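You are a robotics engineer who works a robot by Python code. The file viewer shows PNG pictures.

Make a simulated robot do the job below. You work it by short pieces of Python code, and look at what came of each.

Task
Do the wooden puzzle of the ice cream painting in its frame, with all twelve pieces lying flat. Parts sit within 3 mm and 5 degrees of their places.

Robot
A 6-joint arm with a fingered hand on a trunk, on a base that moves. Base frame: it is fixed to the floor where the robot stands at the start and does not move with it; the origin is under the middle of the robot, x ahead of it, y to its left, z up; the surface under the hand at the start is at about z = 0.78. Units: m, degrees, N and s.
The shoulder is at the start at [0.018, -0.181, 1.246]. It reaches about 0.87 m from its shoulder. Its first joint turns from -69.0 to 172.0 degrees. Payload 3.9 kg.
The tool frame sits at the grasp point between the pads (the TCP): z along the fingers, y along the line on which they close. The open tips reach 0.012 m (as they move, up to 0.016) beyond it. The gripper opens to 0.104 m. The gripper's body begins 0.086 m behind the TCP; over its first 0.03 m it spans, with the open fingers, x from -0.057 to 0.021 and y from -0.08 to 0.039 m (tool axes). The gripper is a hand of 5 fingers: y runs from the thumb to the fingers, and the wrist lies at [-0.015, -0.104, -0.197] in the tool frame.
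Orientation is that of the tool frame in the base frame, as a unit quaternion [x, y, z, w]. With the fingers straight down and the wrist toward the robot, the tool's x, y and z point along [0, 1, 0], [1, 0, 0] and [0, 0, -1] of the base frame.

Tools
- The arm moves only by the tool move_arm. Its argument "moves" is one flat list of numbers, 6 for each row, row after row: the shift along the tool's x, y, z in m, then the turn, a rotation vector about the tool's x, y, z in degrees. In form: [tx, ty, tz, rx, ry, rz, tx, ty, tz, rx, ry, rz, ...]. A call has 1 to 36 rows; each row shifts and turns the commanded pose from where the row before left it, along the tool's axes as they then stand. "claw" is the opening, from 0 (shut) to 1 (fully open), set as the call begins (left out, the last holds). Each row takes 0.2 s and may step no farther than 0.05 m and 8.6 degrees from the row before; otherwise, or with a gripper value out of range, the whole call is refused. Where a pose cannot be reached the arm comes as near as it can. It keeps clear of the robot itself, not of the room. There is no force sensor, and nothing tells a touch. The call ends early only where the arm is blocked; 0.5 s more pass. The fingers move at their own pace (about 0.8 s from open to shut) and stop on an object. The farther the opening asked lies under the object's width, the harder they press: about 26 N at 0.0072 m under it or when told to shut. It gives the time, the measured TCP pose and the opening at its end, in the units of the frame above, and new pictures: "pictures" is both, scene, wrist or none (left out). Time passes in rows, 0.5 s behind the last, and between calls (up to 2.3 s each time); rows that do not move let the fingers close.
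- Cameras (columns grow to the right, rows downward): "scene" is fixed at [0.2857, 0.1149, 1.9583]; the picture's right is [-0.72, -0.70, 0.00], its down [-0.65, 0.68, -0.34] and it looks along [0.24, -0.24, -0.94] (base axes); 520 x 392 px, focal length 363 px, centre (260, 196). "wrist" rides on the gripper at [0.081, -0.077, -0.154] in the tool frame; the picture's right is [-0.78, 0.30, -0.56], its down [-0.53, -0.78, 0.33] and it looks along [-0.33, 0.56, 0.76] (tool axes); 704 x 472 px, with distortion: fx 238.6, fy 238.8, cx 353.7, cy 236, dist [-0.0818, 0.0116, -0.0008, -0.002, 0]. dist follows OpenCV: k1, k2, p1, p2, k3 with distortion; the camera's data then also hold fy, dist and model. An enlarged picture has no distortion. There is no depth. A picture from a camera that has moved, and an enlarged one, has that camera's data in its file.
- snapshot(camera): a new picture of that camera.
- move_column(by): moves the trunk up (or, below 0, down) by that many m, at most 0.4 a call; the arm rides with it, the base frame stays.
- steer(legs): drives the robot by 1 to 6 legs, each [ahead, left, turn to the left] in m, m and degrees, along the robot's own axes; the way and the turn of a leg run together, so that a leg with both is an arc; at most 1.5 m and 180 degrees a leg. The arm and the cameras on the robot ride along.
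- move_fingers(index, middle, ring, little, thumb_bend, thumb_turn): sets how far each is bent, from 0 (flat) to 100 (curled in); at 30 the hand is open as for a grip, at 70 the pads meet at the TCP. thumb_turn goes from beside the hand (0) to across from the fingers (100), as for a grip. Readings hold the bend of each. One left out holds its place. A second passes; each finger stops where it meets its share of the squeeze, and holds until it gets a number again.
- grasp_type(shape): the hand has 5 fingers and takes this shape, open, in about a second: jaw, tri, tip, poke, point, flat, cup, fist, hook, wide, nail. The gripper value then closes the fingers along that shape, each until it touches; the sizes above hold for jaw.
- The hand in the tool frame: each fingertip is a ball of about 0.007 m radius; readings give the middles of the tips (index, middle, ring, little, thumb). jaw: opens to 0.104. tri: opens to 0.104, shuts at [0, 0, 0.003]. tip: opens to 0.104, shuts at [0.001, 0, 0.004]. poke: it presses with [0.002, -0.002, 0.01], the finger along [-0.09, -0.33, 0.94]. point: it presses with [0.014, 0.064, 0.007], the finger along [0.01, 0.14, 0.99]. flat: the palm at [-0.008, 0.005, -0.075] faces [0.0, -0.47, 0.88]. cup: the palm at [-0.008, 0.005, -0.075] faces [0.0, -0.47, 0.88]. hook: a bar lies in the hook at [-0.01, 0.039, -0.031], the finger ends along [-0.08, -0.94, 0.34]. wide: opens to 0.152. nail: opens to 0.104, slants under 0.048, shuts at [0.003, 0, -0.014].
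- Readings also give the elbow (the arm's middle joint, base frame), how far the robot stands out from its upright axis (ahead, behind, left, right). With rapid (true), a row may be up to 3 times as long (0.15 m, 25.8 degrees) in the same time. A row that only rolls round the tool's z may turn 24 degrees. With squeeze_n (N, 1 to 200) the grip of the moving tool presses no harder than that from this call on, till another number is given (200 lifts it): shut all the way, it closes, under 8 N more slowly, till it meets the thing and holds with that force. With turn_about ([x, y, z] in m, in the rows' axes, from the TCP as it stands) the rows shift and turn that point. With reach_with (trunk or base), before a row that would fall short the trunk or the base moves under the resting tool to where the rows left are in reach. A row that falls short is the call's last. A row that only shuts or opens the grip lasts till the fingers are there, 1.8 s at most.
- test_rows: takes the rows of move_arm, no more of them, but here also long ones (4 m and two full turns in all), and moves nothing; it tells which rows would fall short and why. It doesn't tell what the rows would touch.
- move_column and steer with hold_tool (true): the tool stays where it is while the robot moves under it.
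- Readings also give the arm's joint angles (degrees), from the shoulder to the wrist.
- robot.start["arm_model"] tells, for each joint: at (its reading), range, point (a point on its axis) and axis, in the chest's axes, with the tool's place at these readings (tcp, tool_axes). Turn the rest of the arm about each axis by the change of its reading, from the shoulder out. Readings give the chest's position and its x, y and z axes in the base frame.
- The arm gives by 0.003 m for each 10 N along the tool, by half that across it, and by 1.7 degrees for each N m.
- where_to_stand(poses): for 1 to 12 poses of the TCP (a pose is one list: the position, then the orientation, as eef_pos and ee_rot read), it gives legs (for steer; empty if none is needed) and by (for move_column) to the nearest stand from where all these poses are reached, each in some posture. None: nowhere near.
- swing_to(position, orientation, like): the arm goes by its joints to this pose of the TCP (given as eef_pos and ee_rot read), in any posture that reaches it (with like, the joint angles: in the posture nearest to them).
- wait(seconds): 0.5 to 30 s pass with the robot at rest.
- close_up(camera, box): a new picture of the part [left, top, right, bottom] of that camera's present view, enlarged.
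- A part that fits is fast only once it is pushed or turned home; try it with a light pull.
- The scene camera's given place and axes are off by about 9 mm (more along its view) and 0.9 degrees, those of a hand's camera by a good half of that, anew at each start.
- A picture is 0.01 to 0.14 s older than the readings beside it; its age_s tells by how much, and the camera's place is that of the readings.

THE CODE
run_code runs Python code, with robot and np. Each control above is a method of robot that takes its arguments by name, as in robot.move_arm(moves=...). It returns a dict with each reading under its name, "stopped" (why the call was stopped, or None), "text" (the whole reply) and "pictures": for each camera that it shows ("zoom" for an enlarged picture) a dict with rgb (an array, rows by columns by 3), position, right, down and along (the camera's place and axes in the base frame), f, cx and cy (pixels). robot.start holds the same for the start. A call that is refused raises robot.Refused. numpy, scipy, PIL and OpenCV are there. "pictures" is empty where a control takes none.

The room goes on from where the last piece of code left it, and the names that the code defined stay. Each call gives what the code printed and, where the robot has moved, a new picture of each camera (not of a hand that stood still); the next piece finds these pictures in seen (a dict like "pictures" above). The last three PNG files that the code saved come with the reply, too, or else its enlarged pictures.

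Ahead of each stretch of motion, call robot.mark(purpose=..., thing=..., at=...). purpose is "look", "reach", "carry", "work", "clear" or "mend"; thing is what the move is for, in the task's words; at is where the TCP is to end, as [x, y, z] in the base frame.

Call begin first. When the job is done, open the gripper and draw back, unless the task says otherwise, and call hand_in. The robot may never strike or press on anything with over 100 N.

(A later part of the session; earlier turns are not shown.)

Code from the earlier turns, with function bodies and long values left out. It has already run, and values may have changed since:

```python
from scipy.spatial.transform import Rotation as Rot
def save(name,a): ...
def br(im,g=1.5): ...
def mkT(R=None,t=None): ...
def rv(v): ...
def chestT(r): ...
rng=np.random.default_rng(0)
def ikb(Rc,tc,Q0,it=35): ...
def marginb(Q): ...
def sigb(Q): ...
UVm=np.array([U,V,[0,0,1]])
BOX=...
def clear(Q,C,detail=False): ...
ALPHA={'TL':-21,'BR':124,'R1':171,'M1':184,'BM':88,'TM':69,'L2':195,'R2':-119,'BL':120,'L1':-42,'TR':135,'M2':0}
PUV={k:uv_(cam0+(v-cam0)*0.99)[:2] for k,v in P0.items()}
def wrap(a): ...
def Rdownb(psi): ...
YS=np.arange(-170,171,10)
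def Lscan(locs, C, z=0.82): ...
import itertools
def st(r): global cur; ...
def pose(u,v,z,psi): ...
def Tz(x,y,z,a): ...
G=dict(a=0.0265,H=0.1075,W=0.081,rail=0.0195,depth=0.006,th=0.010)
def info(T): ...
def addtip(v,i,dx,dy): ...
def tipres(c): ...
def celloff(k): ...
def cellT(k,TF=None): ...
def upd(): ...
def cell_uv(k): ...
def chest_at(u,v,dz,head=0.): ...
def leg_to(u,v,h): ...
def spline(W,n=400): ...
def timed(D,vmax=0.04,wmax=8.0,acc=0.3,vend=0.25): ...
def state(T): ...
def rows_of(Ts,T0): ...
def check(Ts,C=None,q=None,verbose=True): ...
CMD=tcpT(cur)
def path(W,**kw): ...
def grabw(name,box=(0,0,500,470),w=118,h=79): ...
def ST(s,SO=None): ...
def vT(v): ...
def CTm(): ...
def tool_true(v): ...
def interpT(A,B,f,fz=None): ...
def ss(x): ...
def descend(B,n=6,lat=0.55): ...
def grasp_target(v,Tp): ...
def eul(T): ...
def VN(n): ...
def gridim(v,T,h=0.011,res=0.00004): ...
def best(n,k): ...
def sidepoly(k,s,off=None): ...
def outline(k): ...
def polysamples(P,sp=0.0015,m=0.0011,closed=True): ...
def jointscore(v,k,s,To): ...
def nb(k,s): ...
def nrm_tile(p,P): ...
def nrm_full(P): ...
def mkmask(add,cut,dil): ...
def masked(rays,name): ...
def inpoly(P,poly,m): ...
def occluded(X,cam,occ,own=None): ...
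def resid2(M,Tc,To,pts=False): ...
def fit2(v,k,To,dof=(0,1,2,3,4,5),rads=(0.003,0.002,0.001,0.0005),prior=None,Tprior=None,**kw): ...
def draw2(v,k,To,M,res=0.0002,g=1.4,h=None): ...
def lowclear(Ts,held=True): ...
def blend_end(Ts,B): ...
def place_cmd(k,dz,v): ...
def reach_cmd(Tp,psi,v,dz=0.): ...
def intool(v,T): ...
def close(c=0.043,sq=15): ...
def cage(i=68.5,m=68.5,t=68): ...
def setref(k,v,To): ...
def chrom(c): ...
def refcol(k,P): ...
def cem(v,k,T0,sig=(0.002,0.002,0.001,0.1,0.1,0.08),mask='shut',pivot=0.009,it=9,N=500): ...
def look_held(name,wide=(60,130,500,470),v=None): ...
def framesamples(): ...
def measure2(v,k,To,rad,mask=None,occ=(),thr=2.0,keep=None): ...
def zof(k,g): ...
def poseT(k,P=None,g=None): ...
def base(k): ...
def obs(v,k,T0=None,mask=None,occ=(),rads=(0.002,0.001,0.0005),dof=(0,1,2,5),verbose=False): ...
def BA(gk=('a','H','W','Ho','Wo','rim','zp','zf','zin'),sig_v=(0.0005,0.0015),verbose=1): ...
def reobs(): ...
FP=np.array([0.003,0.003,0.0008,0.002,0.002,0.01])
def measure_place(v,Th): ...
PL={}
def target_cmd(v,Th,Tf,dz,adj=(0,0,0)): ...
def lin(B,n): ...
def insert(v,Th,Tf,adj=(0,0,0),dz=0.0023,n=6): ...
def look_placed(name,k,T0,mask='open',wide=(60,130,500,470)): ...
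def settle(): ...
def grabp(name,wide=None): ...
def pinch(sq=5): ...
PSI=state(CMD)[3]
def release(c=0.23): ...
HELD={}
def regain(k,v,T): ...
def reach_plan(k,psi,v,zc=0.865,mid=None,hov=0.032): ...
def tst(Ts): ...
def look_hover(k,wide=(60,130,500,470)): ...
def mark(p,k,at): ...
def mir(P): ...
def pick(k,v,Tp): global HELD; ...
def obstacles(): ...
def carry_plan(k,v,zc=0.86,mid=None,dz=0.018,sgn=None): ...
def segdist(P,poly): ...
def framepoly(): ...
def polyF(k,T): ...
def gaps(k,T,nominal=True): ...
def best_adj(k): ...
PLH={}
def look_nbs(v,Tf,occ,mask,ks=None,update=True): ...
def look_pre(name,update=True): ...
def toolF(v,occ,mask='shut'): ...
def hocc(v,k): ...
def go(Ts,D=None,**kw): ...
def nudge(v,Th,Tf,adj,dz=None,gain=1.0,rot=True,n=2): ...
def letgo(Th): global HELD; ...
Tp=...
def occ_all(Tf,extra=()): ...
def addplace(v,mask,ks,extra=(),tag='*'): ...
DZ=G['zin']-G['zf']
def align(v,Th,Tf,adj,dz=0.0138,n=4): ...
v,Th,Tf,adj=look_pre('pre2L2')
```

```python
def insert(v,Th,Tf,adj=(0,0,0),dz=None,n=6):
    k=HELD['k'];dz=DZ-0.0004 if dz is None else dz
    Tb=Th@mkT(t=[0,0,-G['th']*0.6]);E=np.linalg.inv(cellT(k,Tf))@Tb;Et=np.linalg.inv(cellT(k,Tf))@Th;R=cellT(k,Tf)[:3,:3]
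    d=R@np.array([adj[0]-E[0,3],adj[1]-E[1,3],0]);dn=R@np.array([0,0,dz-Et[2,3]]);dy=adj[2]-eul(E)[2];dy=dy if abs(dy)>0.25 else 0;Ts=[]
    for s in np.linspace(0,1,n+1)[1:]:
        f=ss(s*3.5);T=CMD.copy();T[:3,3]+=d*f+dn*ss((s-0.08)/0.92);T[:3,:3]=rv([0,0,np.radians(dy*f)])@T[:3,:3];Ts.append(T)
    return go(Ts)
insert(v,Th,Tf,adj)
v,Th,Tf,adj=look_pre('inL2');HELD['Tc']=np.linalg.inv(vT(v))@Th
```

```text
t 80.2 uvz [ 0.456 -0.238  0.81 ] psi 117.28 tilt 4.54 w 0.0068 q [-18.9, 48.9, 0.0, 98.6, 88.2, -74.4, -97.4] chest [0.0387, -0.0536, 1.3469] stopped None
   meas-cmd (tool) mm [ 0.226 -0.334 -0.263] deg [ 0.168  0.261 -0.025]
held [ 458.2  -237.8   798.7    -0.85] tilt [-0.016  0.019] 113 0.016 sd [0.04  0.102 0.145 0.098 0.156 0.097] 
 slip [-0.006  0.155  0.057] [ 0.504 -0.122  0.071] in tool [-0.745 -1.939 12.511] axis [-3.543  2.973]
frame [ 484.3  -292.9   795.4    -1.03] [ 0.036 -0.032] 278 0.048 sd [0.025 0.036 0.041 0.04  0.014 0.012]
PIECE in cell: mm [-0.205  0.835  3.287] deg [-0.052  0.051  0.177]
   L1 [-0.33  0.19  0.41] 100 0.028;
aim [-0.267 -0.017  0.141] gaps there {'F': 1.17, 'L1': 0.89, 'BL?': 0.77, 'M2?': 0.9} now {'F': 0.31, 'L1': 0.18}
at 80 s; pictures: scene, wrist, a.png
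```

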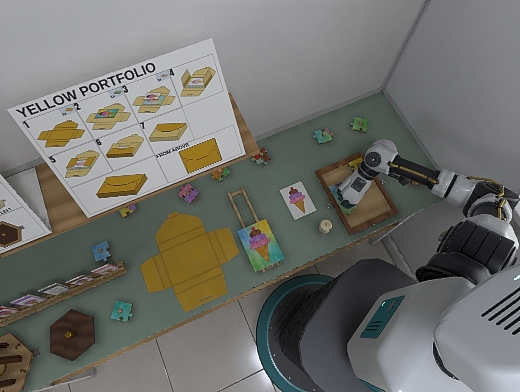

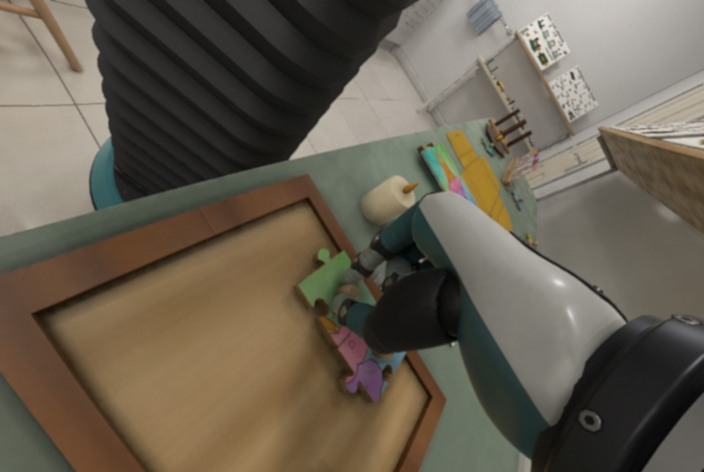

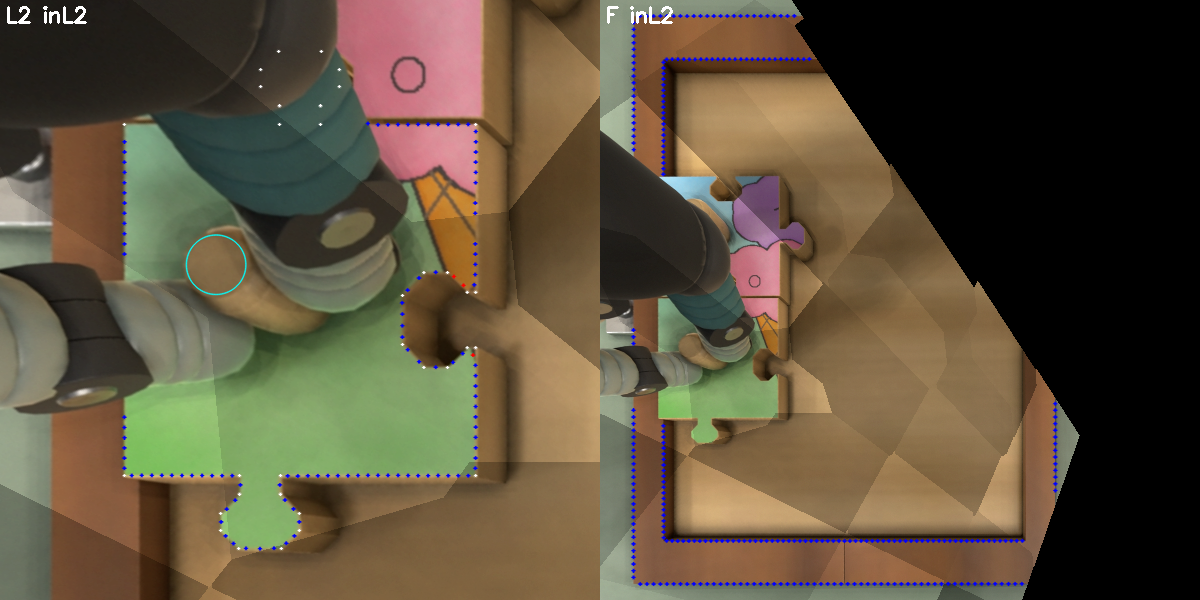

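```python
def release(c=0.21):
    r=st(robot.move_arm(moves=[0]*6,claw=c))
nudge(v,Th,Tf,adj)
v,Th,M=look_held('in2L2');Tf,Mf,E=measure_place(v,Th);HELD['Tc']=np.linalg.inv(vT(v))@Th
if np.hypot(E[0,3]-adj[0],E[1,3]-adj[1])<0.00045:
    v=letgo(Th)
    for psi in (20,10,0):
        Ts,D=reach_plan('R2',psi,v,zc=0.865)
save('a.png',br(v['tiles'][0]['rgb'],1.2)[::2,::2])
```

```text
nudge [-0.061 -0.852  0.   ] -0.03606546945846928
t 80.7 uvz [ 0.455 -0.238  0.81 ] psi 117.29 tilt 4.70 w 0.0068 q [-18.9, 49.0, 0.0, 98.5, 88.4, -74.3, -97.5] chest [0.0387, -0.0535, 1.3469] stopped None
   meas-cmd (tool) mm [ 1.332  0.765 -0.378] deg [ 0.06   0.141 -0.024]
held [ 458.6  -238.2   796.4    -0.83] tilt [ 0.063 -0.06 ] 113 0.021 sd [0.04  0.101 0.145 0.098 0.158 0.098] 
 slip [ 0.139  0.156 -0.025] [ 0.02  -0.133  0.019] in tool [-0.939 -1.869 12.552] axis [-3.417  3.018]
frame [ 484.3  -292.7   793.2    -1.04] [0.036 0.043] 260 0.042 sd [0.029 0.042 0.048 0.039 0.019 0.016]
PIECE in cell: mm [0.146 0.252 3.216] deg [ 0.027 -0.103  0.208]
at 81 s; pictures: scene, wrist, a.png
```

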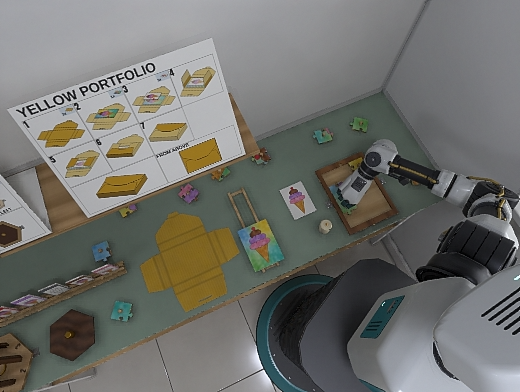

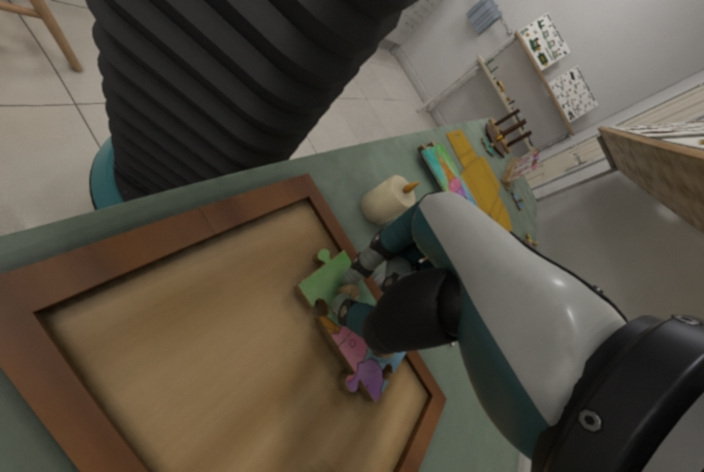

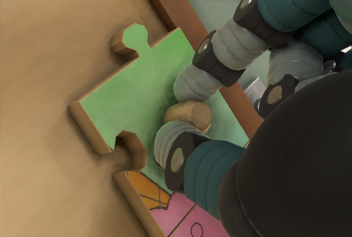

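```python
v=letgo(Th)
GRIP=np.array([0.0004,-0.0008,0.0135])
Ts,D=reach_plan('M2',-92,v,zc=0.87,mid=[(0.50,-0.30,0.875,0.4),(0.49,-0.40,0.875,0.8)])
```

```text
t 82.1 uvz [ 0.455 -0.239  0.81 ] psi 117.28 tilt 4.54 w 0.0241 q [-18.9, 49.0, 0.0, 98.5, 88.4, -74.3, -97.5] chest [0.0387, -0.0536, 1.3469] stopped None
free fit [ 0.481 -0.043  3.191] [0.004 0.044 0.392] 0.019 | flat fit [ 0.462 -0.134] 0.36 0.025 106
n 32 ik False margin -231.9 sig 0.000 maxstep 93.8 {'right': 0.026, 'table': 0.048, 'candle': 0.037} qend [ -71.   86.    0.  104.  394.  -59. -192.]
 end [  0.437  -0.521   0.838 -92.   ]
at 82 s; pictures: scene, wrist, 1108_zoom.png, 1109_zoom.png, 1110_zoom.png
```

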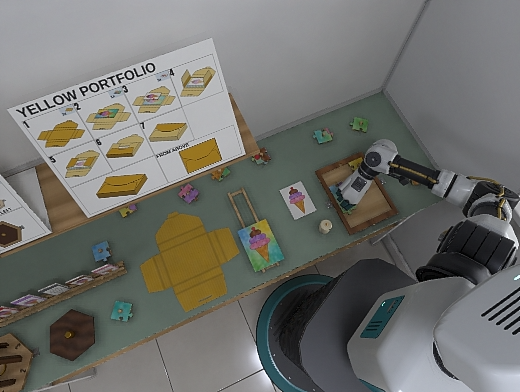

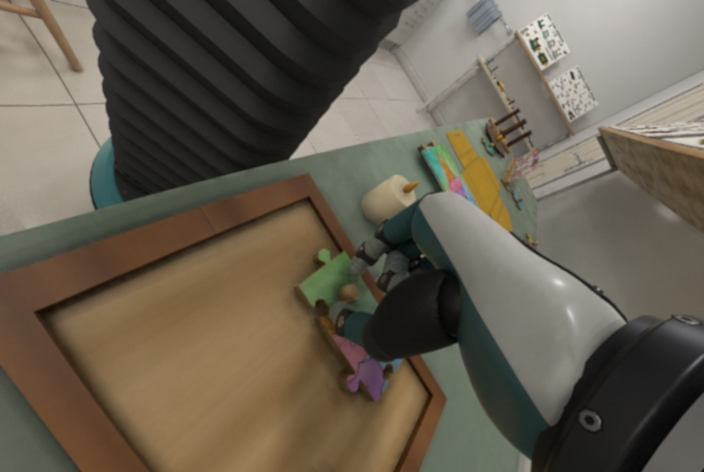

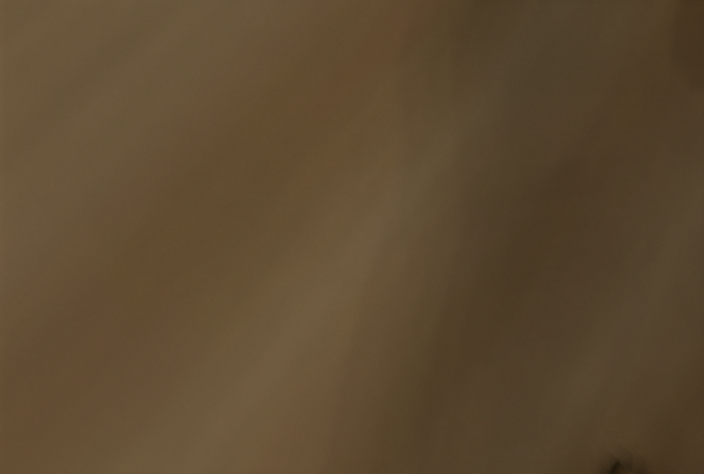

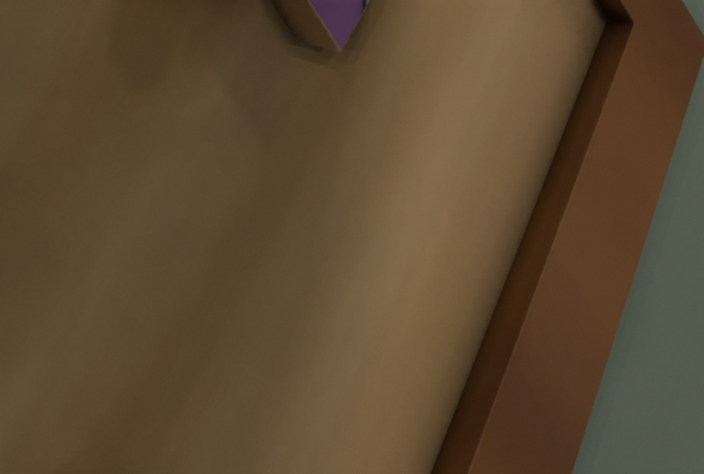

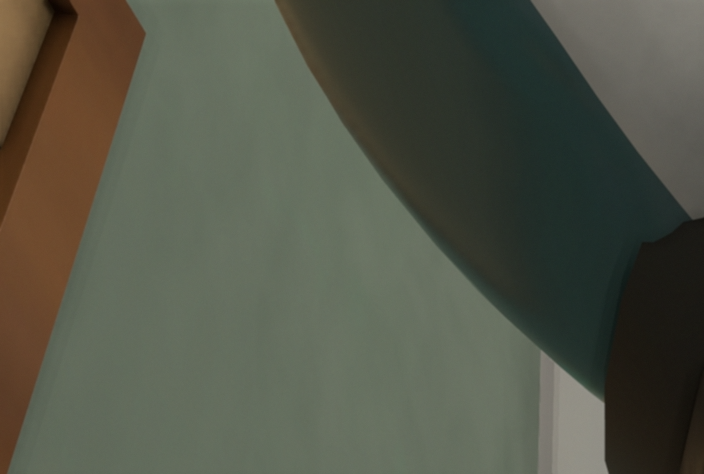

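```python
def auto_mid(a,b,zc,pre,post,N=300,C=None,q=None,spread=0.07,verbose=True):
    C=chestT(cur) if C is None else C;q=np.array(cur['joint angles']) if q is None else q;Ci=np.linalg.inv(C)
    mu=np.array([0,0,0.35,0,0,0.65]);sg=np.array([spread,spread,0.15]*2);best=None
    for it in range(3):
        X=mu+sg*rng.standard_normal((N,6));X[0]=[0,0,0.35,0,0,0.65];X[:,2]=X[:,2].clip(0.05,0.95);X[:,5]=np.maximum(X[:,2],X[:,5].clip(0.05,1))
        mk=lambda x:[(a[0]+(b[0]-a[0])*f+x[i],a[1]+(b[1]-a[1])*f+x[i+1],zc,x[i+2]) for f,i in((0.33,0),(0.67,3))]
        D=np.array([spline([a]+pre+[(m[0],m[1],m[2],a[3]+(b[3]-a[3])*m[3]) for m in mk(x)]+post,48) for x in X])
        Q=np.tile(q,(N,1));mm=np.full(N,99.);cl=np.full(N,9.);s_=np.full(N,9.);good=np.ones(N,bool);trav=np.zeros(N)
        for j in range(1,48):
            d=D[:,j];Qn,ok=ikb(Ci[:3,:3]@Rdownb(d[:,3]-21),(d[:,:3]@UVm)@Ci[:3,:3].T+Ci[:3,3],Q,6)
            dq=np.abs(Qn-Q);good&=ok&(dq.max(1)<30);trav+=np.linalg.norm(dq,axis=1);Q=np.where(good[:,None],Qn,Q)
            mm=np.minimum(mm,marginb(Q));cl=np.minimum(cl,clear(Q,C));s_=np.minimum(s_,sigb(Q))
        L=np.linalg.norm(np.diff(D[:,:,:3],axis=1),axis=2).sum(1)
        cost=L*2+trav/300+8*np.maximum(0,1-s_/0.055)**2+8*np.maximum(0,1-mm/14)**2+10*np.maximum(0,1-cl/0.035)**2+100*~good
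        o=np.argsort(cost);i=o[0]
        if best is None or cost[i]<best[0]:best=(cost[i],mk(X[i]),mm[i],cl[i],s_[i],L[i])
        mu=X[o[:20]].mean(0);sg=X[o[:20]].std(0)+0.004
    if verbose:print('mid',np.round(best[1],3).tolist(),'cost %.2f margin %.1f clear %.3f sig %.3f len %.2f'%(best[0],*best[2:]))
    return best[1]
def reach_plan(k,psi,v,zc=0.865,mid=None,hov=0.032):
    B=reach_cmd(poseT(k),psi,v,hov);b=state(B);b[3]=psi;a=state(CMD);a[3]=PSI+wrap(a[3]-PSI)
    P=lambda f,z,g:(a[0]+(b[0]-a[0])*f,a[1]+(b[1]-a[1])*f,z,a[3]+(b[3]-a[3])*g)
    pre=[P(0,min(a[2]+0.025,zc),0),P(0.0,zc,0.04)];post=[P(1,zc,0.97),P(1,b[2]+0.012,1),tuple(b)]
    mid=mid or auto_mid(a,b,zc,pre,post)
    Ts,D=path(pre+[(m[0],m[1],m[2],a[3]+(b[3]-a[3])*m[3]) for m in mid]+post,acc=0.4,vend=0.4);E=np.linalg.inv(pose(*a))@CMD;n=len(Ts)
    Ts=[T@mkT(rv(Rot.from_matrix(E[:3,:3]).as_rotvec()*(1-ss((i-1)/n*1.5)))) for i,T in enumerate(Ts)]
    check(Ts);print('end',b,'max turn/row %.1f'%np.abs(np.linalg.norm(np.array(rows_of(Ts,CMD)).reshape(-1,6)[:,3:],axis=1)).max());return Ts,D
def carry_plan(k,v,zc=0.86,mid=None,dz=0.0175,sgn=None):
    B=place_cmd(k,dz,v);b=state(B);a=state(CMD);a[3]=PSI+wrap(a[3]-PSI);d=wrap(b[3]-a[3])
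    if sgn and np.sign(d)!=sgn:d+=360*sgn
    b[3]=a[3]+d
    P=lambda f,z,g:(a[0]+(b[0]-a[0])*f,a[1]+(b[1]-a[1])*f,z,a[3]+(b[3]-a[3])*g)
    pre=[P(0,min(a[2]+0.025,zc),0),P(0,zc,0.05)];post=[P(1,zc,0.98),P(1,b[2]+0.022,1),P(1,b[2]+0.01,1),tuple(b)]
    mid=mid or auto_mid(a,b,zc,pre,post)
    Ts,D=path(pre+[(m[0],m[1],m[2],a[3]+(b[3]-a[3])*m[3]) for m in mid]+post,vmax=0.04,wmax=8.0,acc=0.35,vend=0.3);Ts=blend_end(Ts,B);check(Ts);print(lowclear(Ts),'end',b);return Ts,D
Ts,D=reach_plan('M2',-92,v,zc=0.862);tst(Ts)
save('a.png',np.zeros((8,8,3),np.uint8))
```

```text
mid [[0.543, -0.289, 0.862, 0.324], [0.552, -0.243, 0.862, 0.825]] cost 105.59 margin 17.6 clear 0.039 sig 0.025 len 0.41
n 34 ik False margin -8.8 sig 0.002 maxstep 27.2 {'right': 0.026, 'table': 0.048, 'candle': 0.037} qend [-61.  74.   0. 103.  30. -67. 156.]
end [  0.437  -0.521   0.838 -92.   ] max turn/row 7.8
would fall short: row 30, 31 (row 30: the arm can't take that pose from this posture; short by 0.026 m and 3.0 degrees; another posture of the arm reaches the last pose; with reach_with the robot looks for a place from which the rows are in reach)
fingertips at the last pose, as now bent (base frame): [[0.213, -0.661, 0.834], [0.213, -0.636, 0.886], [0.2, -0.627, 0.893], [0.189, -0.621, 0.899], [0.227, -0.626, 0.834]]
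at 82 s; pictures: scene, wrist, a.png
```

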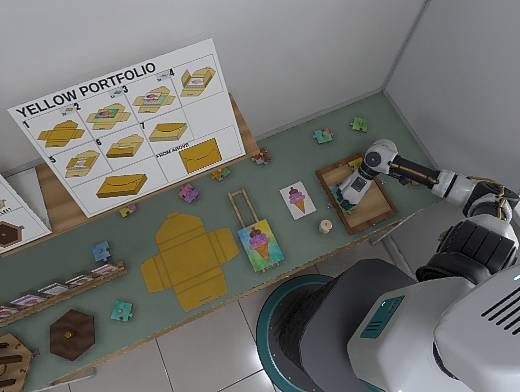

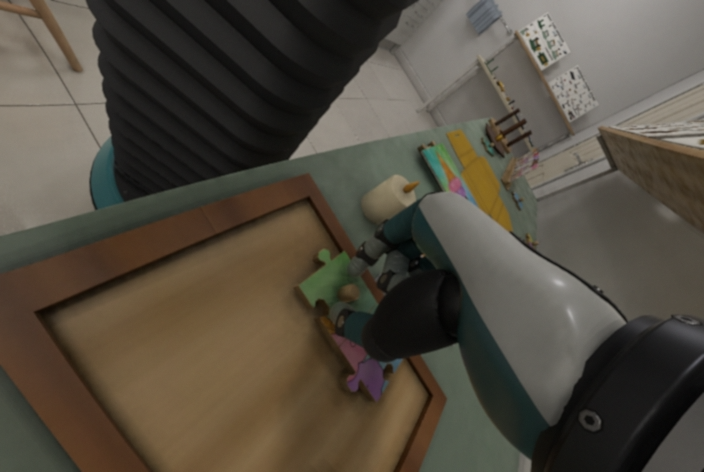

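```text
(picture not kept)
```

```python
upd()
def scan2(locs,C,zs=(0.805,0.858)): return np.minimum(*[Lscan(locs,C,z)[0] for z in zs])
def pairs(k,a,b):
    d=wrap(-21-ALPHA[k]);best=(-1,0)
    for d_ in [d]+([d-360*np.sign(d)] if abs(d)>135 else []):
        s=np.minimum(a,np.interp(YS+d_,YS,b,left=-1,right=-1));i=s.argmax()
        if s[i]>best[0]:best=(round(float(s[i]),2),(int(YS[i]),int(YS[i]+d_)))
    return best
BOX['table']=([0.335,-1,0.7],[0.9,2,0.76])
rem=['M2','BL','R2','TM','BM','M1']
s=scan2([x for k in rem for x in(PUV[k],cell_uv(k))],chestT(cur));print('here',{k:pairs(k,s[2*i],s[2*i+1]) for i,k in enumerate(rem)})
print('M2',dict(zip(YS[3:14].tolist(),s[0][3:14].round(1).tolist())))
out=[]
for ub,vv,h,dz in itertools.product((0.04,0.09),(0.05,0.1,0.15,0.2,0.25,0.3),(-21,-10,0,10),(0.1,0.04)):
    ks=['M2','TM','BM','M1'];s=scan2([x for k in ks for x in(PUV[k],cell_uv(k))],chest_at(ub,vv,dz,h));p={k:pairs(k,s[2*i],s[2*i+1]) for i,k in enumerate(ks)}
    out.append((sum(min(max(x[0],0),1) for x in p.values()),(ub,vv,h,dz),p))
for o in sorted(out,key=lambda x:-x[0])[:8]:print(o[1],o[2])
```

```text
here {'M2': (-0.53, (-130, -110)), 'BL': (0.76, (-70, 149)), 'R2': (0.92, (30, 127)), 'TM': (0.26, (-10, -101)), 'BM': (-1, 0), 'M1': (-1, 0)}
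M2 {-140: 0.0, -130: 0.3, -120: -1.0, -110: -1.0, -100: -1.0, -90: -1.0, -80: -1.0, -70: -1.0, -60: -1.0, -50: -1.0, -40: -1.0}
(0.09, 0.05, -10, 0.1) {'M2': (1.19, (-100, -80)), 'TM': (0.14, (20, -71)), 'BM': (-1, 0), 'M1': (-1, 0)}
(0.09, 0.05, -21, 0.04) {'M2': (1.19, (-100, -80)), 'TM': (0.13, (30, -61)), 'BM': (-1, 0), 'M1': (-1, 0)}
(0.09, 0.1, -21, 0.04) {'M2': (1.19, (-100, -80)), 'TM': (0.13, (30, -61)), 'BM': (-1, 0), 'M1': (-1, 0)}
(0.09, 0.1, -10, 0.1) {'M2': (1.22, (-110, -90)), 'TM': (0.13, (30, -61)), 'BM': (-1, 0), 'M1': (-1, 0)}
(0.09, 0.15, -21, 0.04) {'M2': (1.19, (-100, -80)), 'TM': (0.13, (30, -61)), 'BM': (-0.21, (0, -110)), 'M1': (-1, 0)}
(0.09, 0.15, -10, 0.1) {'M2': (1.16, (-100, -80)), 'TM': (0.13, (30, -61)), 'BM': (-0.22, (0, -110)), 'M1': (-1, 0)}
(0.09, 0.2, -21, 0.04) {'M2': (1.07, (-90, -70)), 'TM': (0.05, (20, -71)), 'BM': (-0.18, (-10, -120)), 'M1': (-0.79, (40, -167))}
(0.04, 0.1, -10, 0.04) {'M2': (0.95, (-100, -80)), 'TM': (0.09, (20, -71)), 'BM': (-1, 0), 'M1': (-1, 0)}
at 82 s; pictures: none, as the robot has not moved
```

```python
Ts,D=reach_plan('R2',22,v,zc=0.862)
if tst(Ts):
    mark('reach','R2',poseT('R2')[:3,3]+[0,0,0.0135]);go(Ts,D)
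    v,Tp,M=look_hover('R2');save('a.png',draw2(v,'R2',Tp,M))
```

```text
mid [[0.603, -0.243, 0.862, 0.404], [0.632, -0.261, 0.862, 0.606]] cost 1.37 margin 36.2 clear 0.029 sig 0.057 len 0.33
n 19 ik True margin 40.7 sig 0.055 maxstep 6.6 {'back': 0.029, 'candle': 0.037} qend [ 13.  38.   0.  66.  46. -48. -15.]
end [ 0.729 -0.297  0.838 22.   ] max turn/row 6.9
every row is in reach
t 87.0 uvz [ 0.728 -0.298  0.837] psi 21.97 tilt 0.26 w 0.0241 q [11.3, 38.3, 0.0, 68.6, 45.9, -48.0, -13.6] chest [0.0396, -0.0555, 1.3468] stopped None
   meas-cmd (tool) mm [-0.606 -1.847  1.368] deg [-0.083  0.242  0.028]
piece [ 728.4  -296.3   791.5   -98.44] map [ 728.6  -296.4   791.5   -98.44] 132 0.023 in tool [-0.546  0.064 45.973]
at 87 s; pictures: scene, wrist, a.png
```

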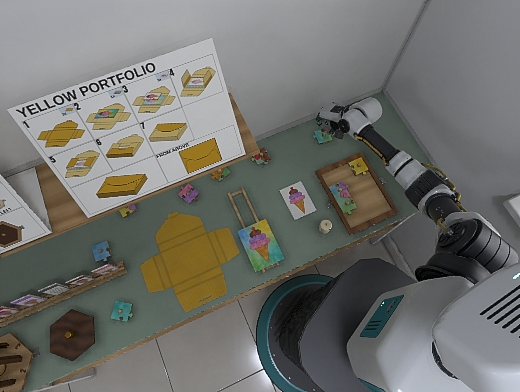

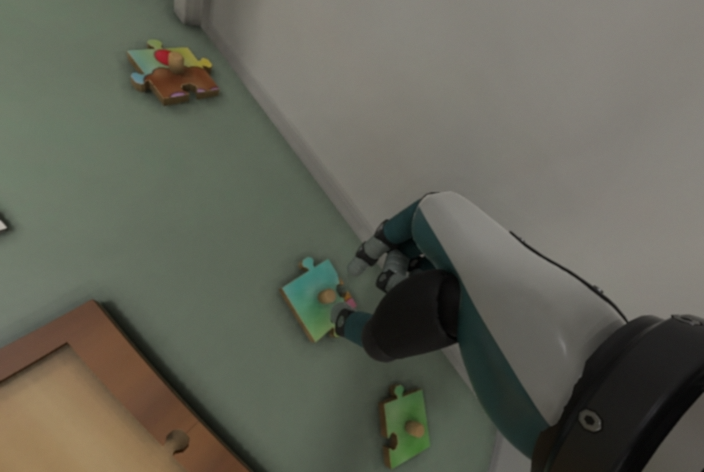

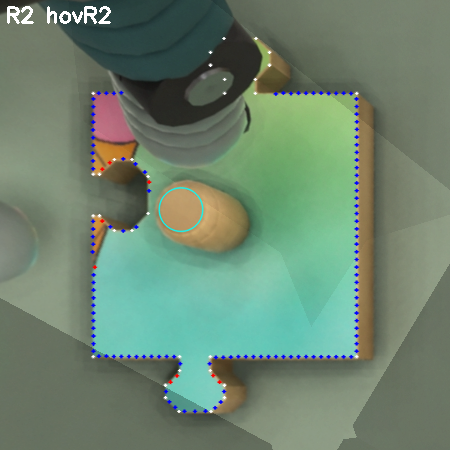

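```python
def pick(k,v,Tp,n=5,tgt=None):
    global HELD
    obs(v,k,Tp,mask='open',rads=(0.0008,0.0005))
    B=grasp_target(v,Tp) if tgt is None else tgt(v,Tp);go(descend(B,n,0.55))
    for tr in range(3):
        v=grabp('at'+k);T0=Tz(*Tp[:3,3],eul(Tp)[2])
        T,M,r_,sd=fit2(v,k,T0,dof=(0,1,2,5),mask='open',prior=np.array([0.004,0.004,0.001,1,1,1]),rads=(0.002,0.001,0.0005))
        X=np.linalg.inv(tool_true(v))@T;e=(X@[0,0,0.0095,1])[:3]*1000;print('at: knob in tool',e,len(r_),np.median(np.abs(r_)).round(3))
        d=e-(GRIP*1000-[0,0,9.5])
        if abs(d[0])<0.75 and abs(d[2])<1.2 and abs(d[1])<2.5:break
        if tr==2 or np.abs(d).max()>3:print('OFF');return v,T,M
        go(lin(CMD@mkT(t=d/1000*[0.9,0.5,0.8]),2))
    pinch();HELD=dict(k=k,Tc=np.linalg.inv(vT(v))@T,at=e)
    v,Th,M=look_held('grip'+k,wide=None);HELD['Tc']=np.linalg.inv(vT(v))@Th;HELD['T']=np.linalg.inv(tool_true(v))@Th
    return v,Th,M
v,Th,M=pick('R2',v,Tp)
if HELD:
    Ts,D=carry_plan('R2',v,zc=0.857)
    if tst(Ts):
        mark('carry','R2',Ts[-1][:3,3]-[0,0,0.014]);go(Ts,D)
        v,Th,Tf,adj=look_pre('preR2');HELD['Tc']=np.linalg.inv(vT(v))@Th
```

```text
t 88.4 uvz [ 0.73  -0.298  0.805] psi 21.97 tilt 0.32 w 0.0241 q [15.0, 35.1, 0.0, 59.9, 46.0, -44.7, -19.8] chest [0.0398, -0.0554, 1.3468] stopped None
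   meas-cmd (tool) mm [-0.05  -0.842  0.897] deg [0.207 0.263 0.027]
at: knob in tool [ 0.193 -1.102  3.945] 111 0.017
t 89.5 uvz [ 0.73  -0.298  0.805] psi 21.97 tilt 0.32 w 0.0098 q [15.0, 35.2, 0.0, 60.0, 46.0, -44.7, -19.7] chest [0.0397, -0.0554, 1.3468] stopped None
[68.0, 95.0, 97.0, 98.0, 65.0, 100.0] [  1.5   8.9   3.9   0.2 -14.4   3.2]
held [ 727.6  -298.3   791.2   -98.51] tilt [-0.055 -0.2  ] 114 0.019 sd [0.033 0.087 0.153 0.122 0.187 0.094] 
 slip [ 0.446 -0.328 -0.407] [-0.094 -0.168 -0.128] in tool [-0.019 -1.557 13.855] axis [ 0.059 -0.143]
mid [[0.632, -0.304, 0.857, 0.384], [0.681, -0.292, 0.857, 0.384]] cost 2.18 margin 36.3 clear 0.028 sig 0.040 len 0.34
n 21 ik True margin 36.2 sig 0.040 maxstep 9.3 {'back': 0.028, 'right': 0.055} qend [ -24.   63.    0.   89.  101.  -73. -109.]
{'TR': np.float64(0.018)} end [  0.457  -0.343   0.826 119.453]
every row is in reach
t 94.7 uvz [ 0.455 -0.343  0.826] psi 119.15 tilt 0.00 w 0.0111 q [-25.7, 63.7, 0.0, 90.6, 102.3, -72.0, -108.5] chest [0.0391, -0.0545, 1.347] stopped None
   meas-cmd (tool) mm [1.493 1.236 0.13 ] deg [-0.143 -0.059  0.306]
held [ 456.3  -343.6   812.4    -6.72] tilt [-1.482 -0.428] 114 0.022 sd [0.028 0.088 0.139 0.118 0.18  0.095] 
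 slip [-0.695 -0.095  0.204] [-1.643 -0.488 -5.322] in tool [ 0.628 -1.286 13.651] axis [-0.51   1.474]
frame [ 484.1  -291.6   794.6    -1.07] [ 0.051 -0.016] 307 0.061 sd [0.031 0.042 0.031 0.027 0.027 0.016]
PIECE in cell: mm [ 0.062  1.38  17.815] deg [-1.534 -0.416 -5.649]
   TR [-0.02 -0.44  0.11] 153 0.114;
aim [0. 0. 0.] gaps there {'F': 1.22, 'R1?': 1.09, 'M2?': 1.09, 'BR?': 1.09} now {'F': -0.09}
at 95 s; pictures: scene, wrist, a.png
```

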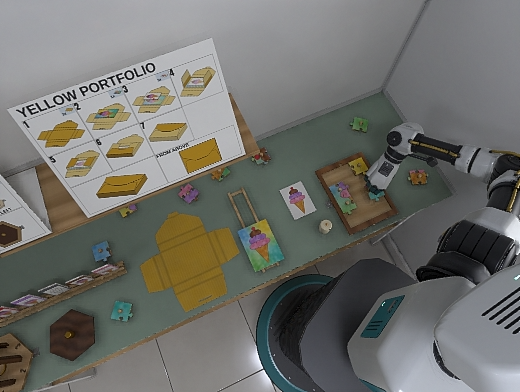

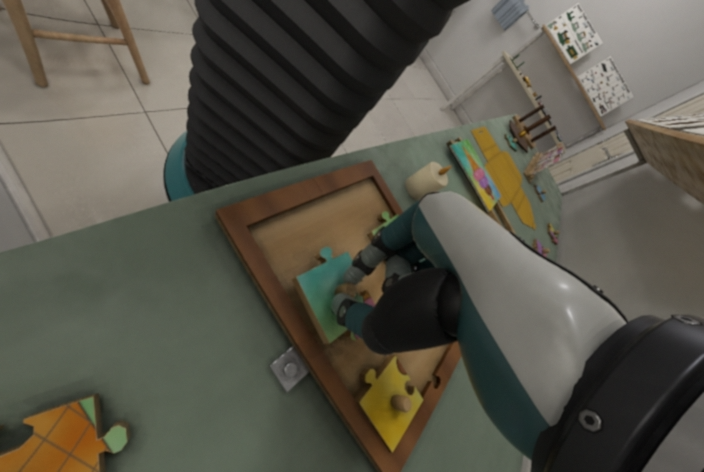

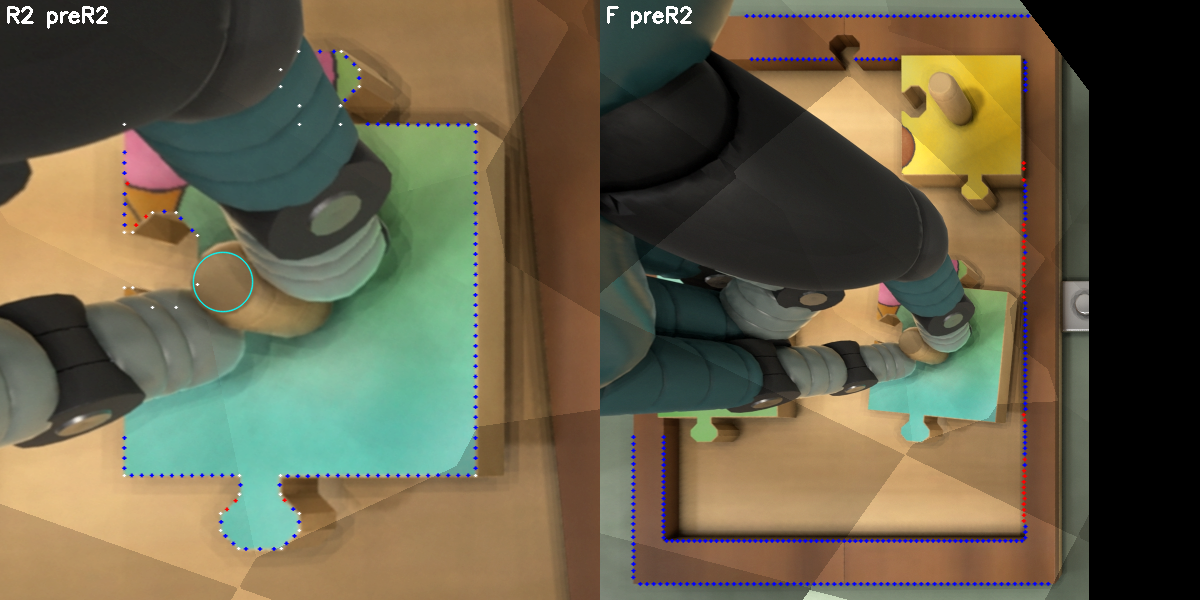

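```python
def err(k,Th,Tf,adj):
    E=np.linalg.inv(cellT(k,Tf))@Th@mkT(t=[0,0,-G['th']*0.6]);return np.array([(E[0,3]-adj[0])*1000,(E[1,3]-adj[1])*1000,eul(E)[2]-adj[2]]),eul(E)[:2],(np.linalg.inv(cellT(k,Tf))@Th)[2,3]*1000
align(v,Th,Tf,adj,dz=0.0112,n=5)
v,Th,Tf,adj=look_pre('pre2R2');HELD['Tc']=np.linalg.inv(vT(v))@Th;e,tl,z=err('R2',Th,Tf,adj)
if np.abs(e).max()<0.8 and np.abs(tl).max()<1:
    insert(v,Th,Tf,adj,n=5);v,Th,Tf,adj=look_pre('inR2');HELD['Tc']=np.linalg.inv(vT(v))@Th
```

```text
t 95.9 uvz [ 0.456 -0.344  0.819] psi 124.90 tilt 1.39 w 0.0082 q [-20.9, 59.6, 0.0, 87.1, 98.4, -79.6, -113.9] chest [0.0392, -0.0544, 1.347] stopped None
   meas-cmd (tool) mm [0.978 1.075 0.471] deg [0.01  0.092 0.214]
held [ 456.7  -343.8   806.     -0.04] tilt [-3.642 -3.123] 114 0.025 sd [0.026 0.1   0.141 0.108 0.168 0.099] 
 slip [ 0.524 -0.375 -0.438] [-3.627 -3.005  0.737] in tool [ 0.427 -1.908 14.075] axis [-0.146  6.157]
frame [ 483.5  -290.5   795.     -0.99] [ 0.109 -0.049] 284 0.058 sd [0.038 0.045 0.031 0.028 0.03  0.017]
PIECE in cell: mm [ 1.002  0.037 11.112] deg [-3.751 -3.071  0.955]
   TR [-0.03 -0.44  0.1 ] 151 0.118;
aim [0. 0. 0.] gaps there {'F': 1.22, 'R1?': 1.09, 'M2?': 1.09, 'BR?': 1.09} now {'F': 0.31}
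at 96 s; pictures: scene, wrist, a.png
```

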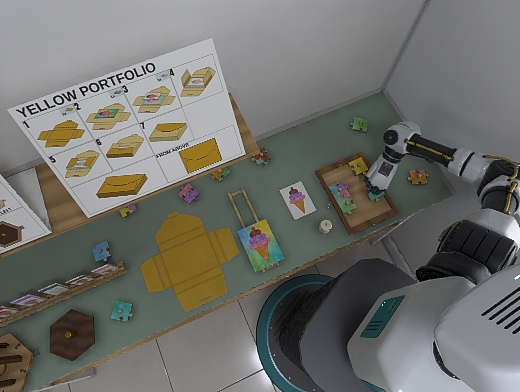

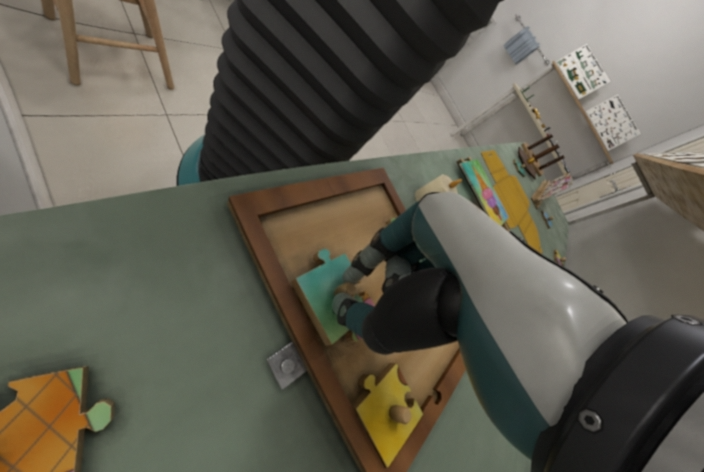

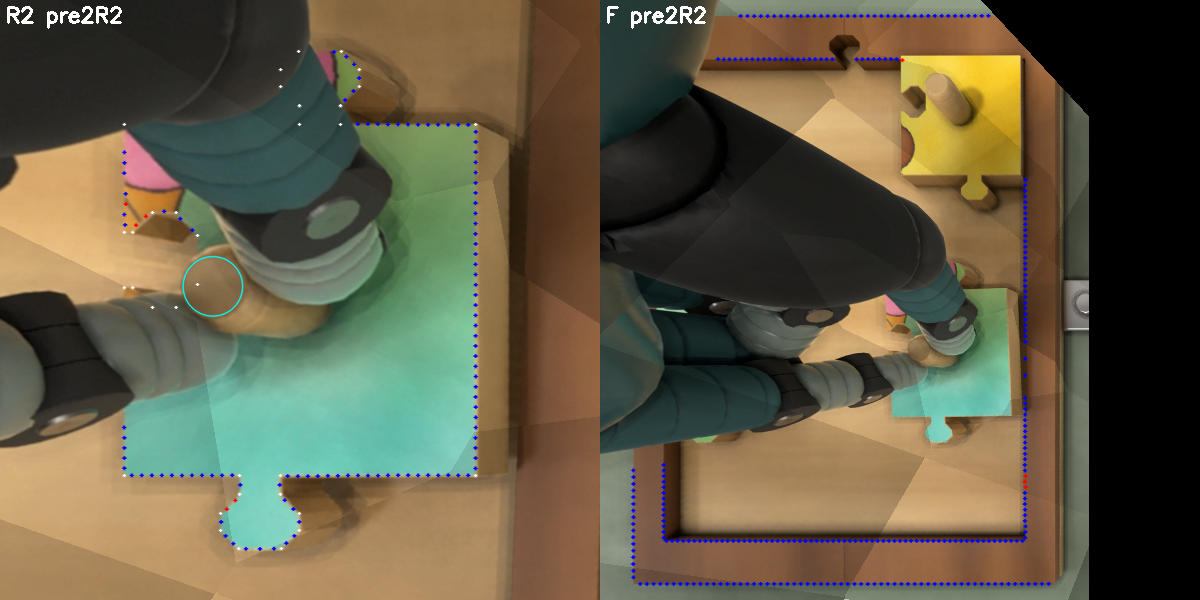

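```python
align(v,Th,Tf,adj,dz=0.0105,n=3)
v,Th,Tf,adj=look_pre('pre3R2');HELD['Tc']=np.linalg.inv(vT(v))@Th;e,tl,z=err('R2',Th,Tf,adj);print(e,tl,z)
if np.abs(e).max()<0.9 and np.abs(tl).max()<1:
    insert(v,Th,Tf,adj,n=5);v,Th,Tf,adj=look_pre('inR2');HELD['Tc']=np.linalg.inv(vT(v))@Th
```

```text
t 96.9 uvz [ 0.457 -0.346  0.819] psi 124.34 tilt 6.34 w 0.0082 q [-16.3, 57.3, 0.0, 80.4, 100.8, -86.0, -117.4] chest [0.0391, -0.0544, 1.347] stopped None
   meas-cmd (tool) mm [ 0.164 -0.05   0.017] deg [-0.162  0.106 -0.105]
held [ 456.6  -345.6   804.4    -0.85] tilt [0.083 0.164] 114 0.022 sd [0.026 0.098 0.138 0.107 0.165 0.097] 
 slip [ 0.021 -0.036  0.017] [-0.039 -0.041  0.012] in tool [ 0.431 -1.948 14.054] axis [-0.135  6.212]
frame [ 484.4  -291.1   793.4    -1.02] [-0.029 -0.132] 263 0.031 sd [0.043 0.053 0.029 0.026 0.032 0.017]
PIECE in cell: mm [ 0.1   -1.212 11.033] deg [0.113 0.296 0.173]
   TR [-0.02 -1.61 -0.01] 127 0.089;
aim [0. 0. 0.] gaps there {'F': 1.22, 'R1?': 1.09, 'M2?': 1.09, 'BR?': 1.09} now {'F': -0.05}
[ 0.073 -1.202  0.173] [0.113 0.296] 11.033469144347997
at 97 s; pictures: scene, wrist, a.png
```

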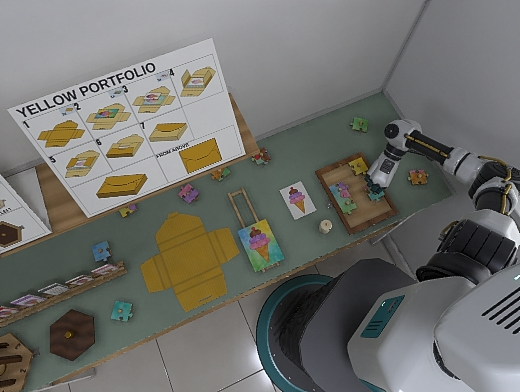

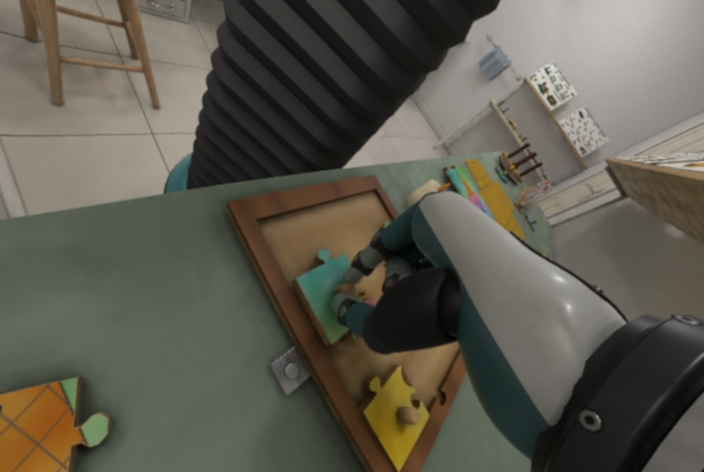

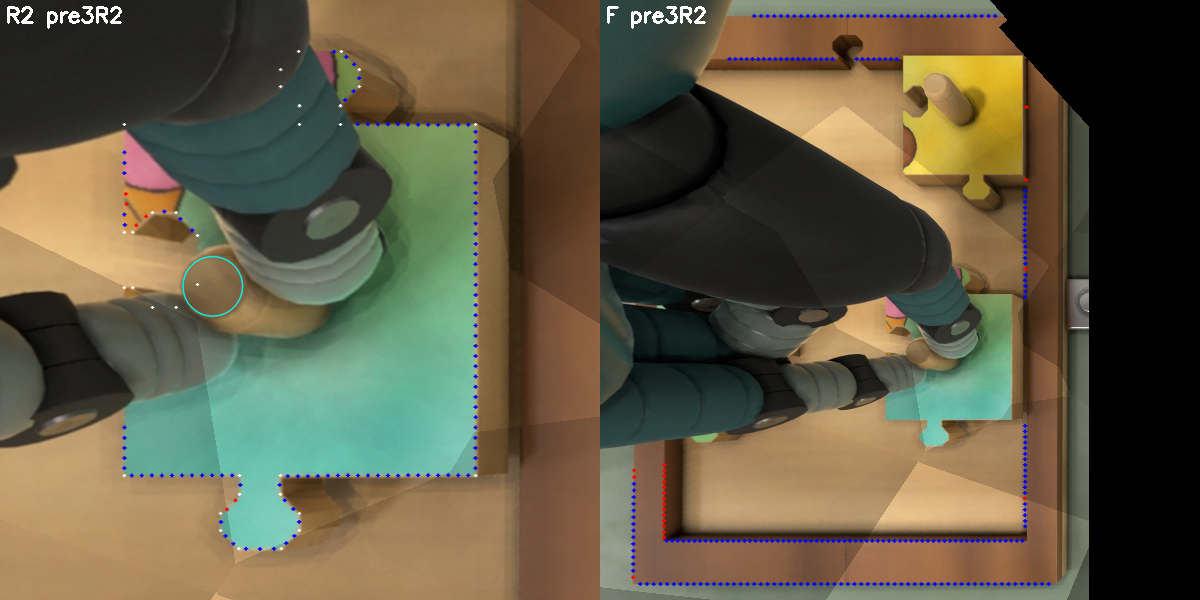

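```python
PLH['TR']=[h for h in PLH['TR'] if h[0][1]>-1.2];m=np.average([h[0] for h in PLH['TR'][-4:]],0);PL['TR']=mkT(t=celloff('TR'))@Tz(m[0]/1000,m[1]/1000,DZ,m[2])
def fitF(v,mask,extra=(),skip=()):
    T0=poseT('F');occ=list(extra)+[(j,T0@PL[j]) for j in PL if j not in skip];Tc=vT(v);res=[]
    T1,M,r,sd=fit2(v,'F',T0,mask=mask,occ=occ,prior=FP,rads=(0.002,0.001,0.0005))
    starts=[T1]+[T1@mkT(t=d) for d in([0.0013,0,0],[-0.0013,0,0],[0,0.0013,0],[0,-0.0013,0])]
    for i,Ts_ in enumerate(starts):
        if i: T,M,r,sd=fit2(v,'F',Ts_,mask=mask,occ=occ,prior=FP,Tprior=T0,rads=(0.0007,0.0005))
        else: T=T1
        if any(np.abs((np.linalg.inv(x[1])@T)[:3,3]).max()<0.00015 for x in res):continue
        sc=(np.minimum(M['m'],25)*np.exp(-(r/0.2)**2)).sum() if len(r)>1 else 0
        for j in PL:
            if j in skip:continue
            Mj=measure2(v,j,T@PL[j],0.0005,mask=mask,occ=occ)
            if len(Mj['m']):sc+=(np.minimum(Mj['m'],25)*np.exp(-(resid2(Mj,Tc,T@PL[j])*1000/0.3)**2)).sum()*0.7
        res.append((sc,T,M,r,sd))
    res.sort(key=lambda x:-x[0]);print('   F scores',[int(x[0]) for x in res],end=' ')
    return res[0][1:]
def measure_place(v,Th):
    k=HELD['k'];Tf,Mf,rf,sdf=fitF(v,'shut',[(k,Th)],skip=(k,))
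    E=np.linalg.inv(cellT(k,Tf))@Th
    print('frame',info(Tf),eul(Tf)[:2],len(rf),np.median(np.abs(rf)).round(3),'sd',sdf[:3]);print('PIECE in cell: mm',E[:3,3]*1000,'deg',eul(E))
    return Tf,Mf,E
def look_placed(name,k,T0,mask='open',wide=(0,100,500,470)):
    v=grabp(name,wide);occ=[(k,T0)]+[(j,poseT('F')@PL[j]) for j in PL if j!=k]
    Tf,Mf,rf,sdf=fitF(v,mask,[(k,T0)],skip=(k,))
    T1=cem(v,k,T0,sig=(0.001,0.001,0.0005,0.02,0.02,0.03),mask=mask,it=6)
    T6,M6,r6,sd=fit2(v,k,T1,mask=mask,occ=occ,prior=np.array([0.004,0.004,0.002,0.2,0.2,0.2]),rads=(0.0008,0.0005));E6=np.linalg.inv(cellT(k,Tf))@T6
    T3,M,r3,sd=fit2(v,k,cellT(k,Tf)@Tz(E6[0,3],E6[1,3],DZ,eul(E6)[2]),dof=(0,1,5),mask=mask,occ=occ,rads=(0.0008,0.0005));E=np.linalg.inv(cellT(k,Tf))@T3
    print('free fit',E6[:3,3]*1000,eul(E6),np.median(np.abs(r6)).round(3),'| flat fit',E[:2,3]*1000,eul(E)[2].round(2),np.median(np.abs(r3)).round(3),len(r3))
    PL[k]=np.linalg.inv(Tf)@T3;return v,T3,M,Tf,Mf
def look_pre(name,update=True,v=None):
    k=HELD['k'];v,Th,M=look_held(name,wide=(0,100,500,470),v=v);Tf,Mf,E=measure_place(v,Th)
    N=look_nbs(v,Tf,[(k,Th)]+[(j,Tf@PL[j]) for j in PL],'shut',update=update);adj=best_adj(k)
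    print('aim',np.array(adj)*[1000,1000,1],'gaps there',gaps(k,mkT(t=celloff(k))@Tz(adj[0],adj[1],0,adj[2]),False),'now',gaps(k,np.linalg.inv(Tf)@Th@mkT(t=[0,0,-G['th']]),False))
    im=draw2(v,'F',Tf,Mf,0.00056);save('a.png',np.concatenate([draw2(v,k,Th,M,0.00019)[:474],im[:474]],1));HELD['Tc']=np.linalg.inv(vT(v))@Th
    v['Tf']=Tf;v['Th']=Th
    return v,Th,Tf,adj
v,Th,Tf,adj=look_pre('',v=VN('pre3R2'));e,tl,z=err('R2',Th,Tf,adj);print(e,tl,z)
if np.abs(e).max()<0.7 and np.abs(tl).max()<1:
    insert(v,Th,Tf,adj,n=5);v,Th,Tf,adj=look_pre('inR2')
```

```text
held [ 456.6  -345.6   804.4    -0.85] tilt [0.083 0.164] 114 0.022 sd [0.026 0.098 0.138 0.107 0.166 0.097] 
 slip [-0. -0.  0.] [0. 0. 0.] in tool [ 0.431 -1.948 14.054] axis [-0.135  6.212]
   F scores [7205, 5595, 5451, 2776, 662] frame [ 484.6  -292.2   793.6    -1.05] [0.015 0.075] 290 0.052 sd [0.042 0.044 0.029]
PIECE in cell: mm [-0.181 -0.118 10.805] deg [0.068 0.089 0.205]
   TR [-0.02 -0.43  0.11] 149 0.12;
aim [0. 0. 0.] gaps there {'F': 1.22} now {'F': 1.02}
[-0.189 -0.112  0.205] [0.068 0.089] 10.805106890453775
t 98.2 uvz [ 0.457 -0.347  0.811] psi 124.45 tilt 6.35 w 0.0067 q [-14.6, 55.4, 0.0, 78.4, 98.7, -87.3, -118.2] chest [0.0391, -0.0542, 1.3471] stopped None
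   meas-cmd (tool) mm [ 0.14  -1.177 -0.492] deg [-0.174  0.226 -0.212]
held [ 455.8  -344.9   797.9    -0.79] tilt [-0.001  0.077] 114 0.028 sd [0.027 0.101 0.14  0.108 0.167 0.099] 
 slip [0.075 0.001 0.488] [-0.131 -0.175  0.024] in tool [ 0.369 -1.937 13.564] axis [-0.067  6.419]
   F scores [6803, 5275, 4846, 2008, 1928] frame [ 483.1  -291.    794.6    -1.03] [0.162 0.032] 287 0.059 sd [0.048 0.044 0.029]
PIECE in cell: mm [ 0.652 -0.604  3.353] deg [-0.164  0.046  0.234]
   TR [ 0.01 -0.39  0.13] 146 0.122;
aim [0. 0. 0.] gaps there {'F': 1.22} now {'F': 0.48}
at 98 s; pictures: scene, wrist, a.png
```

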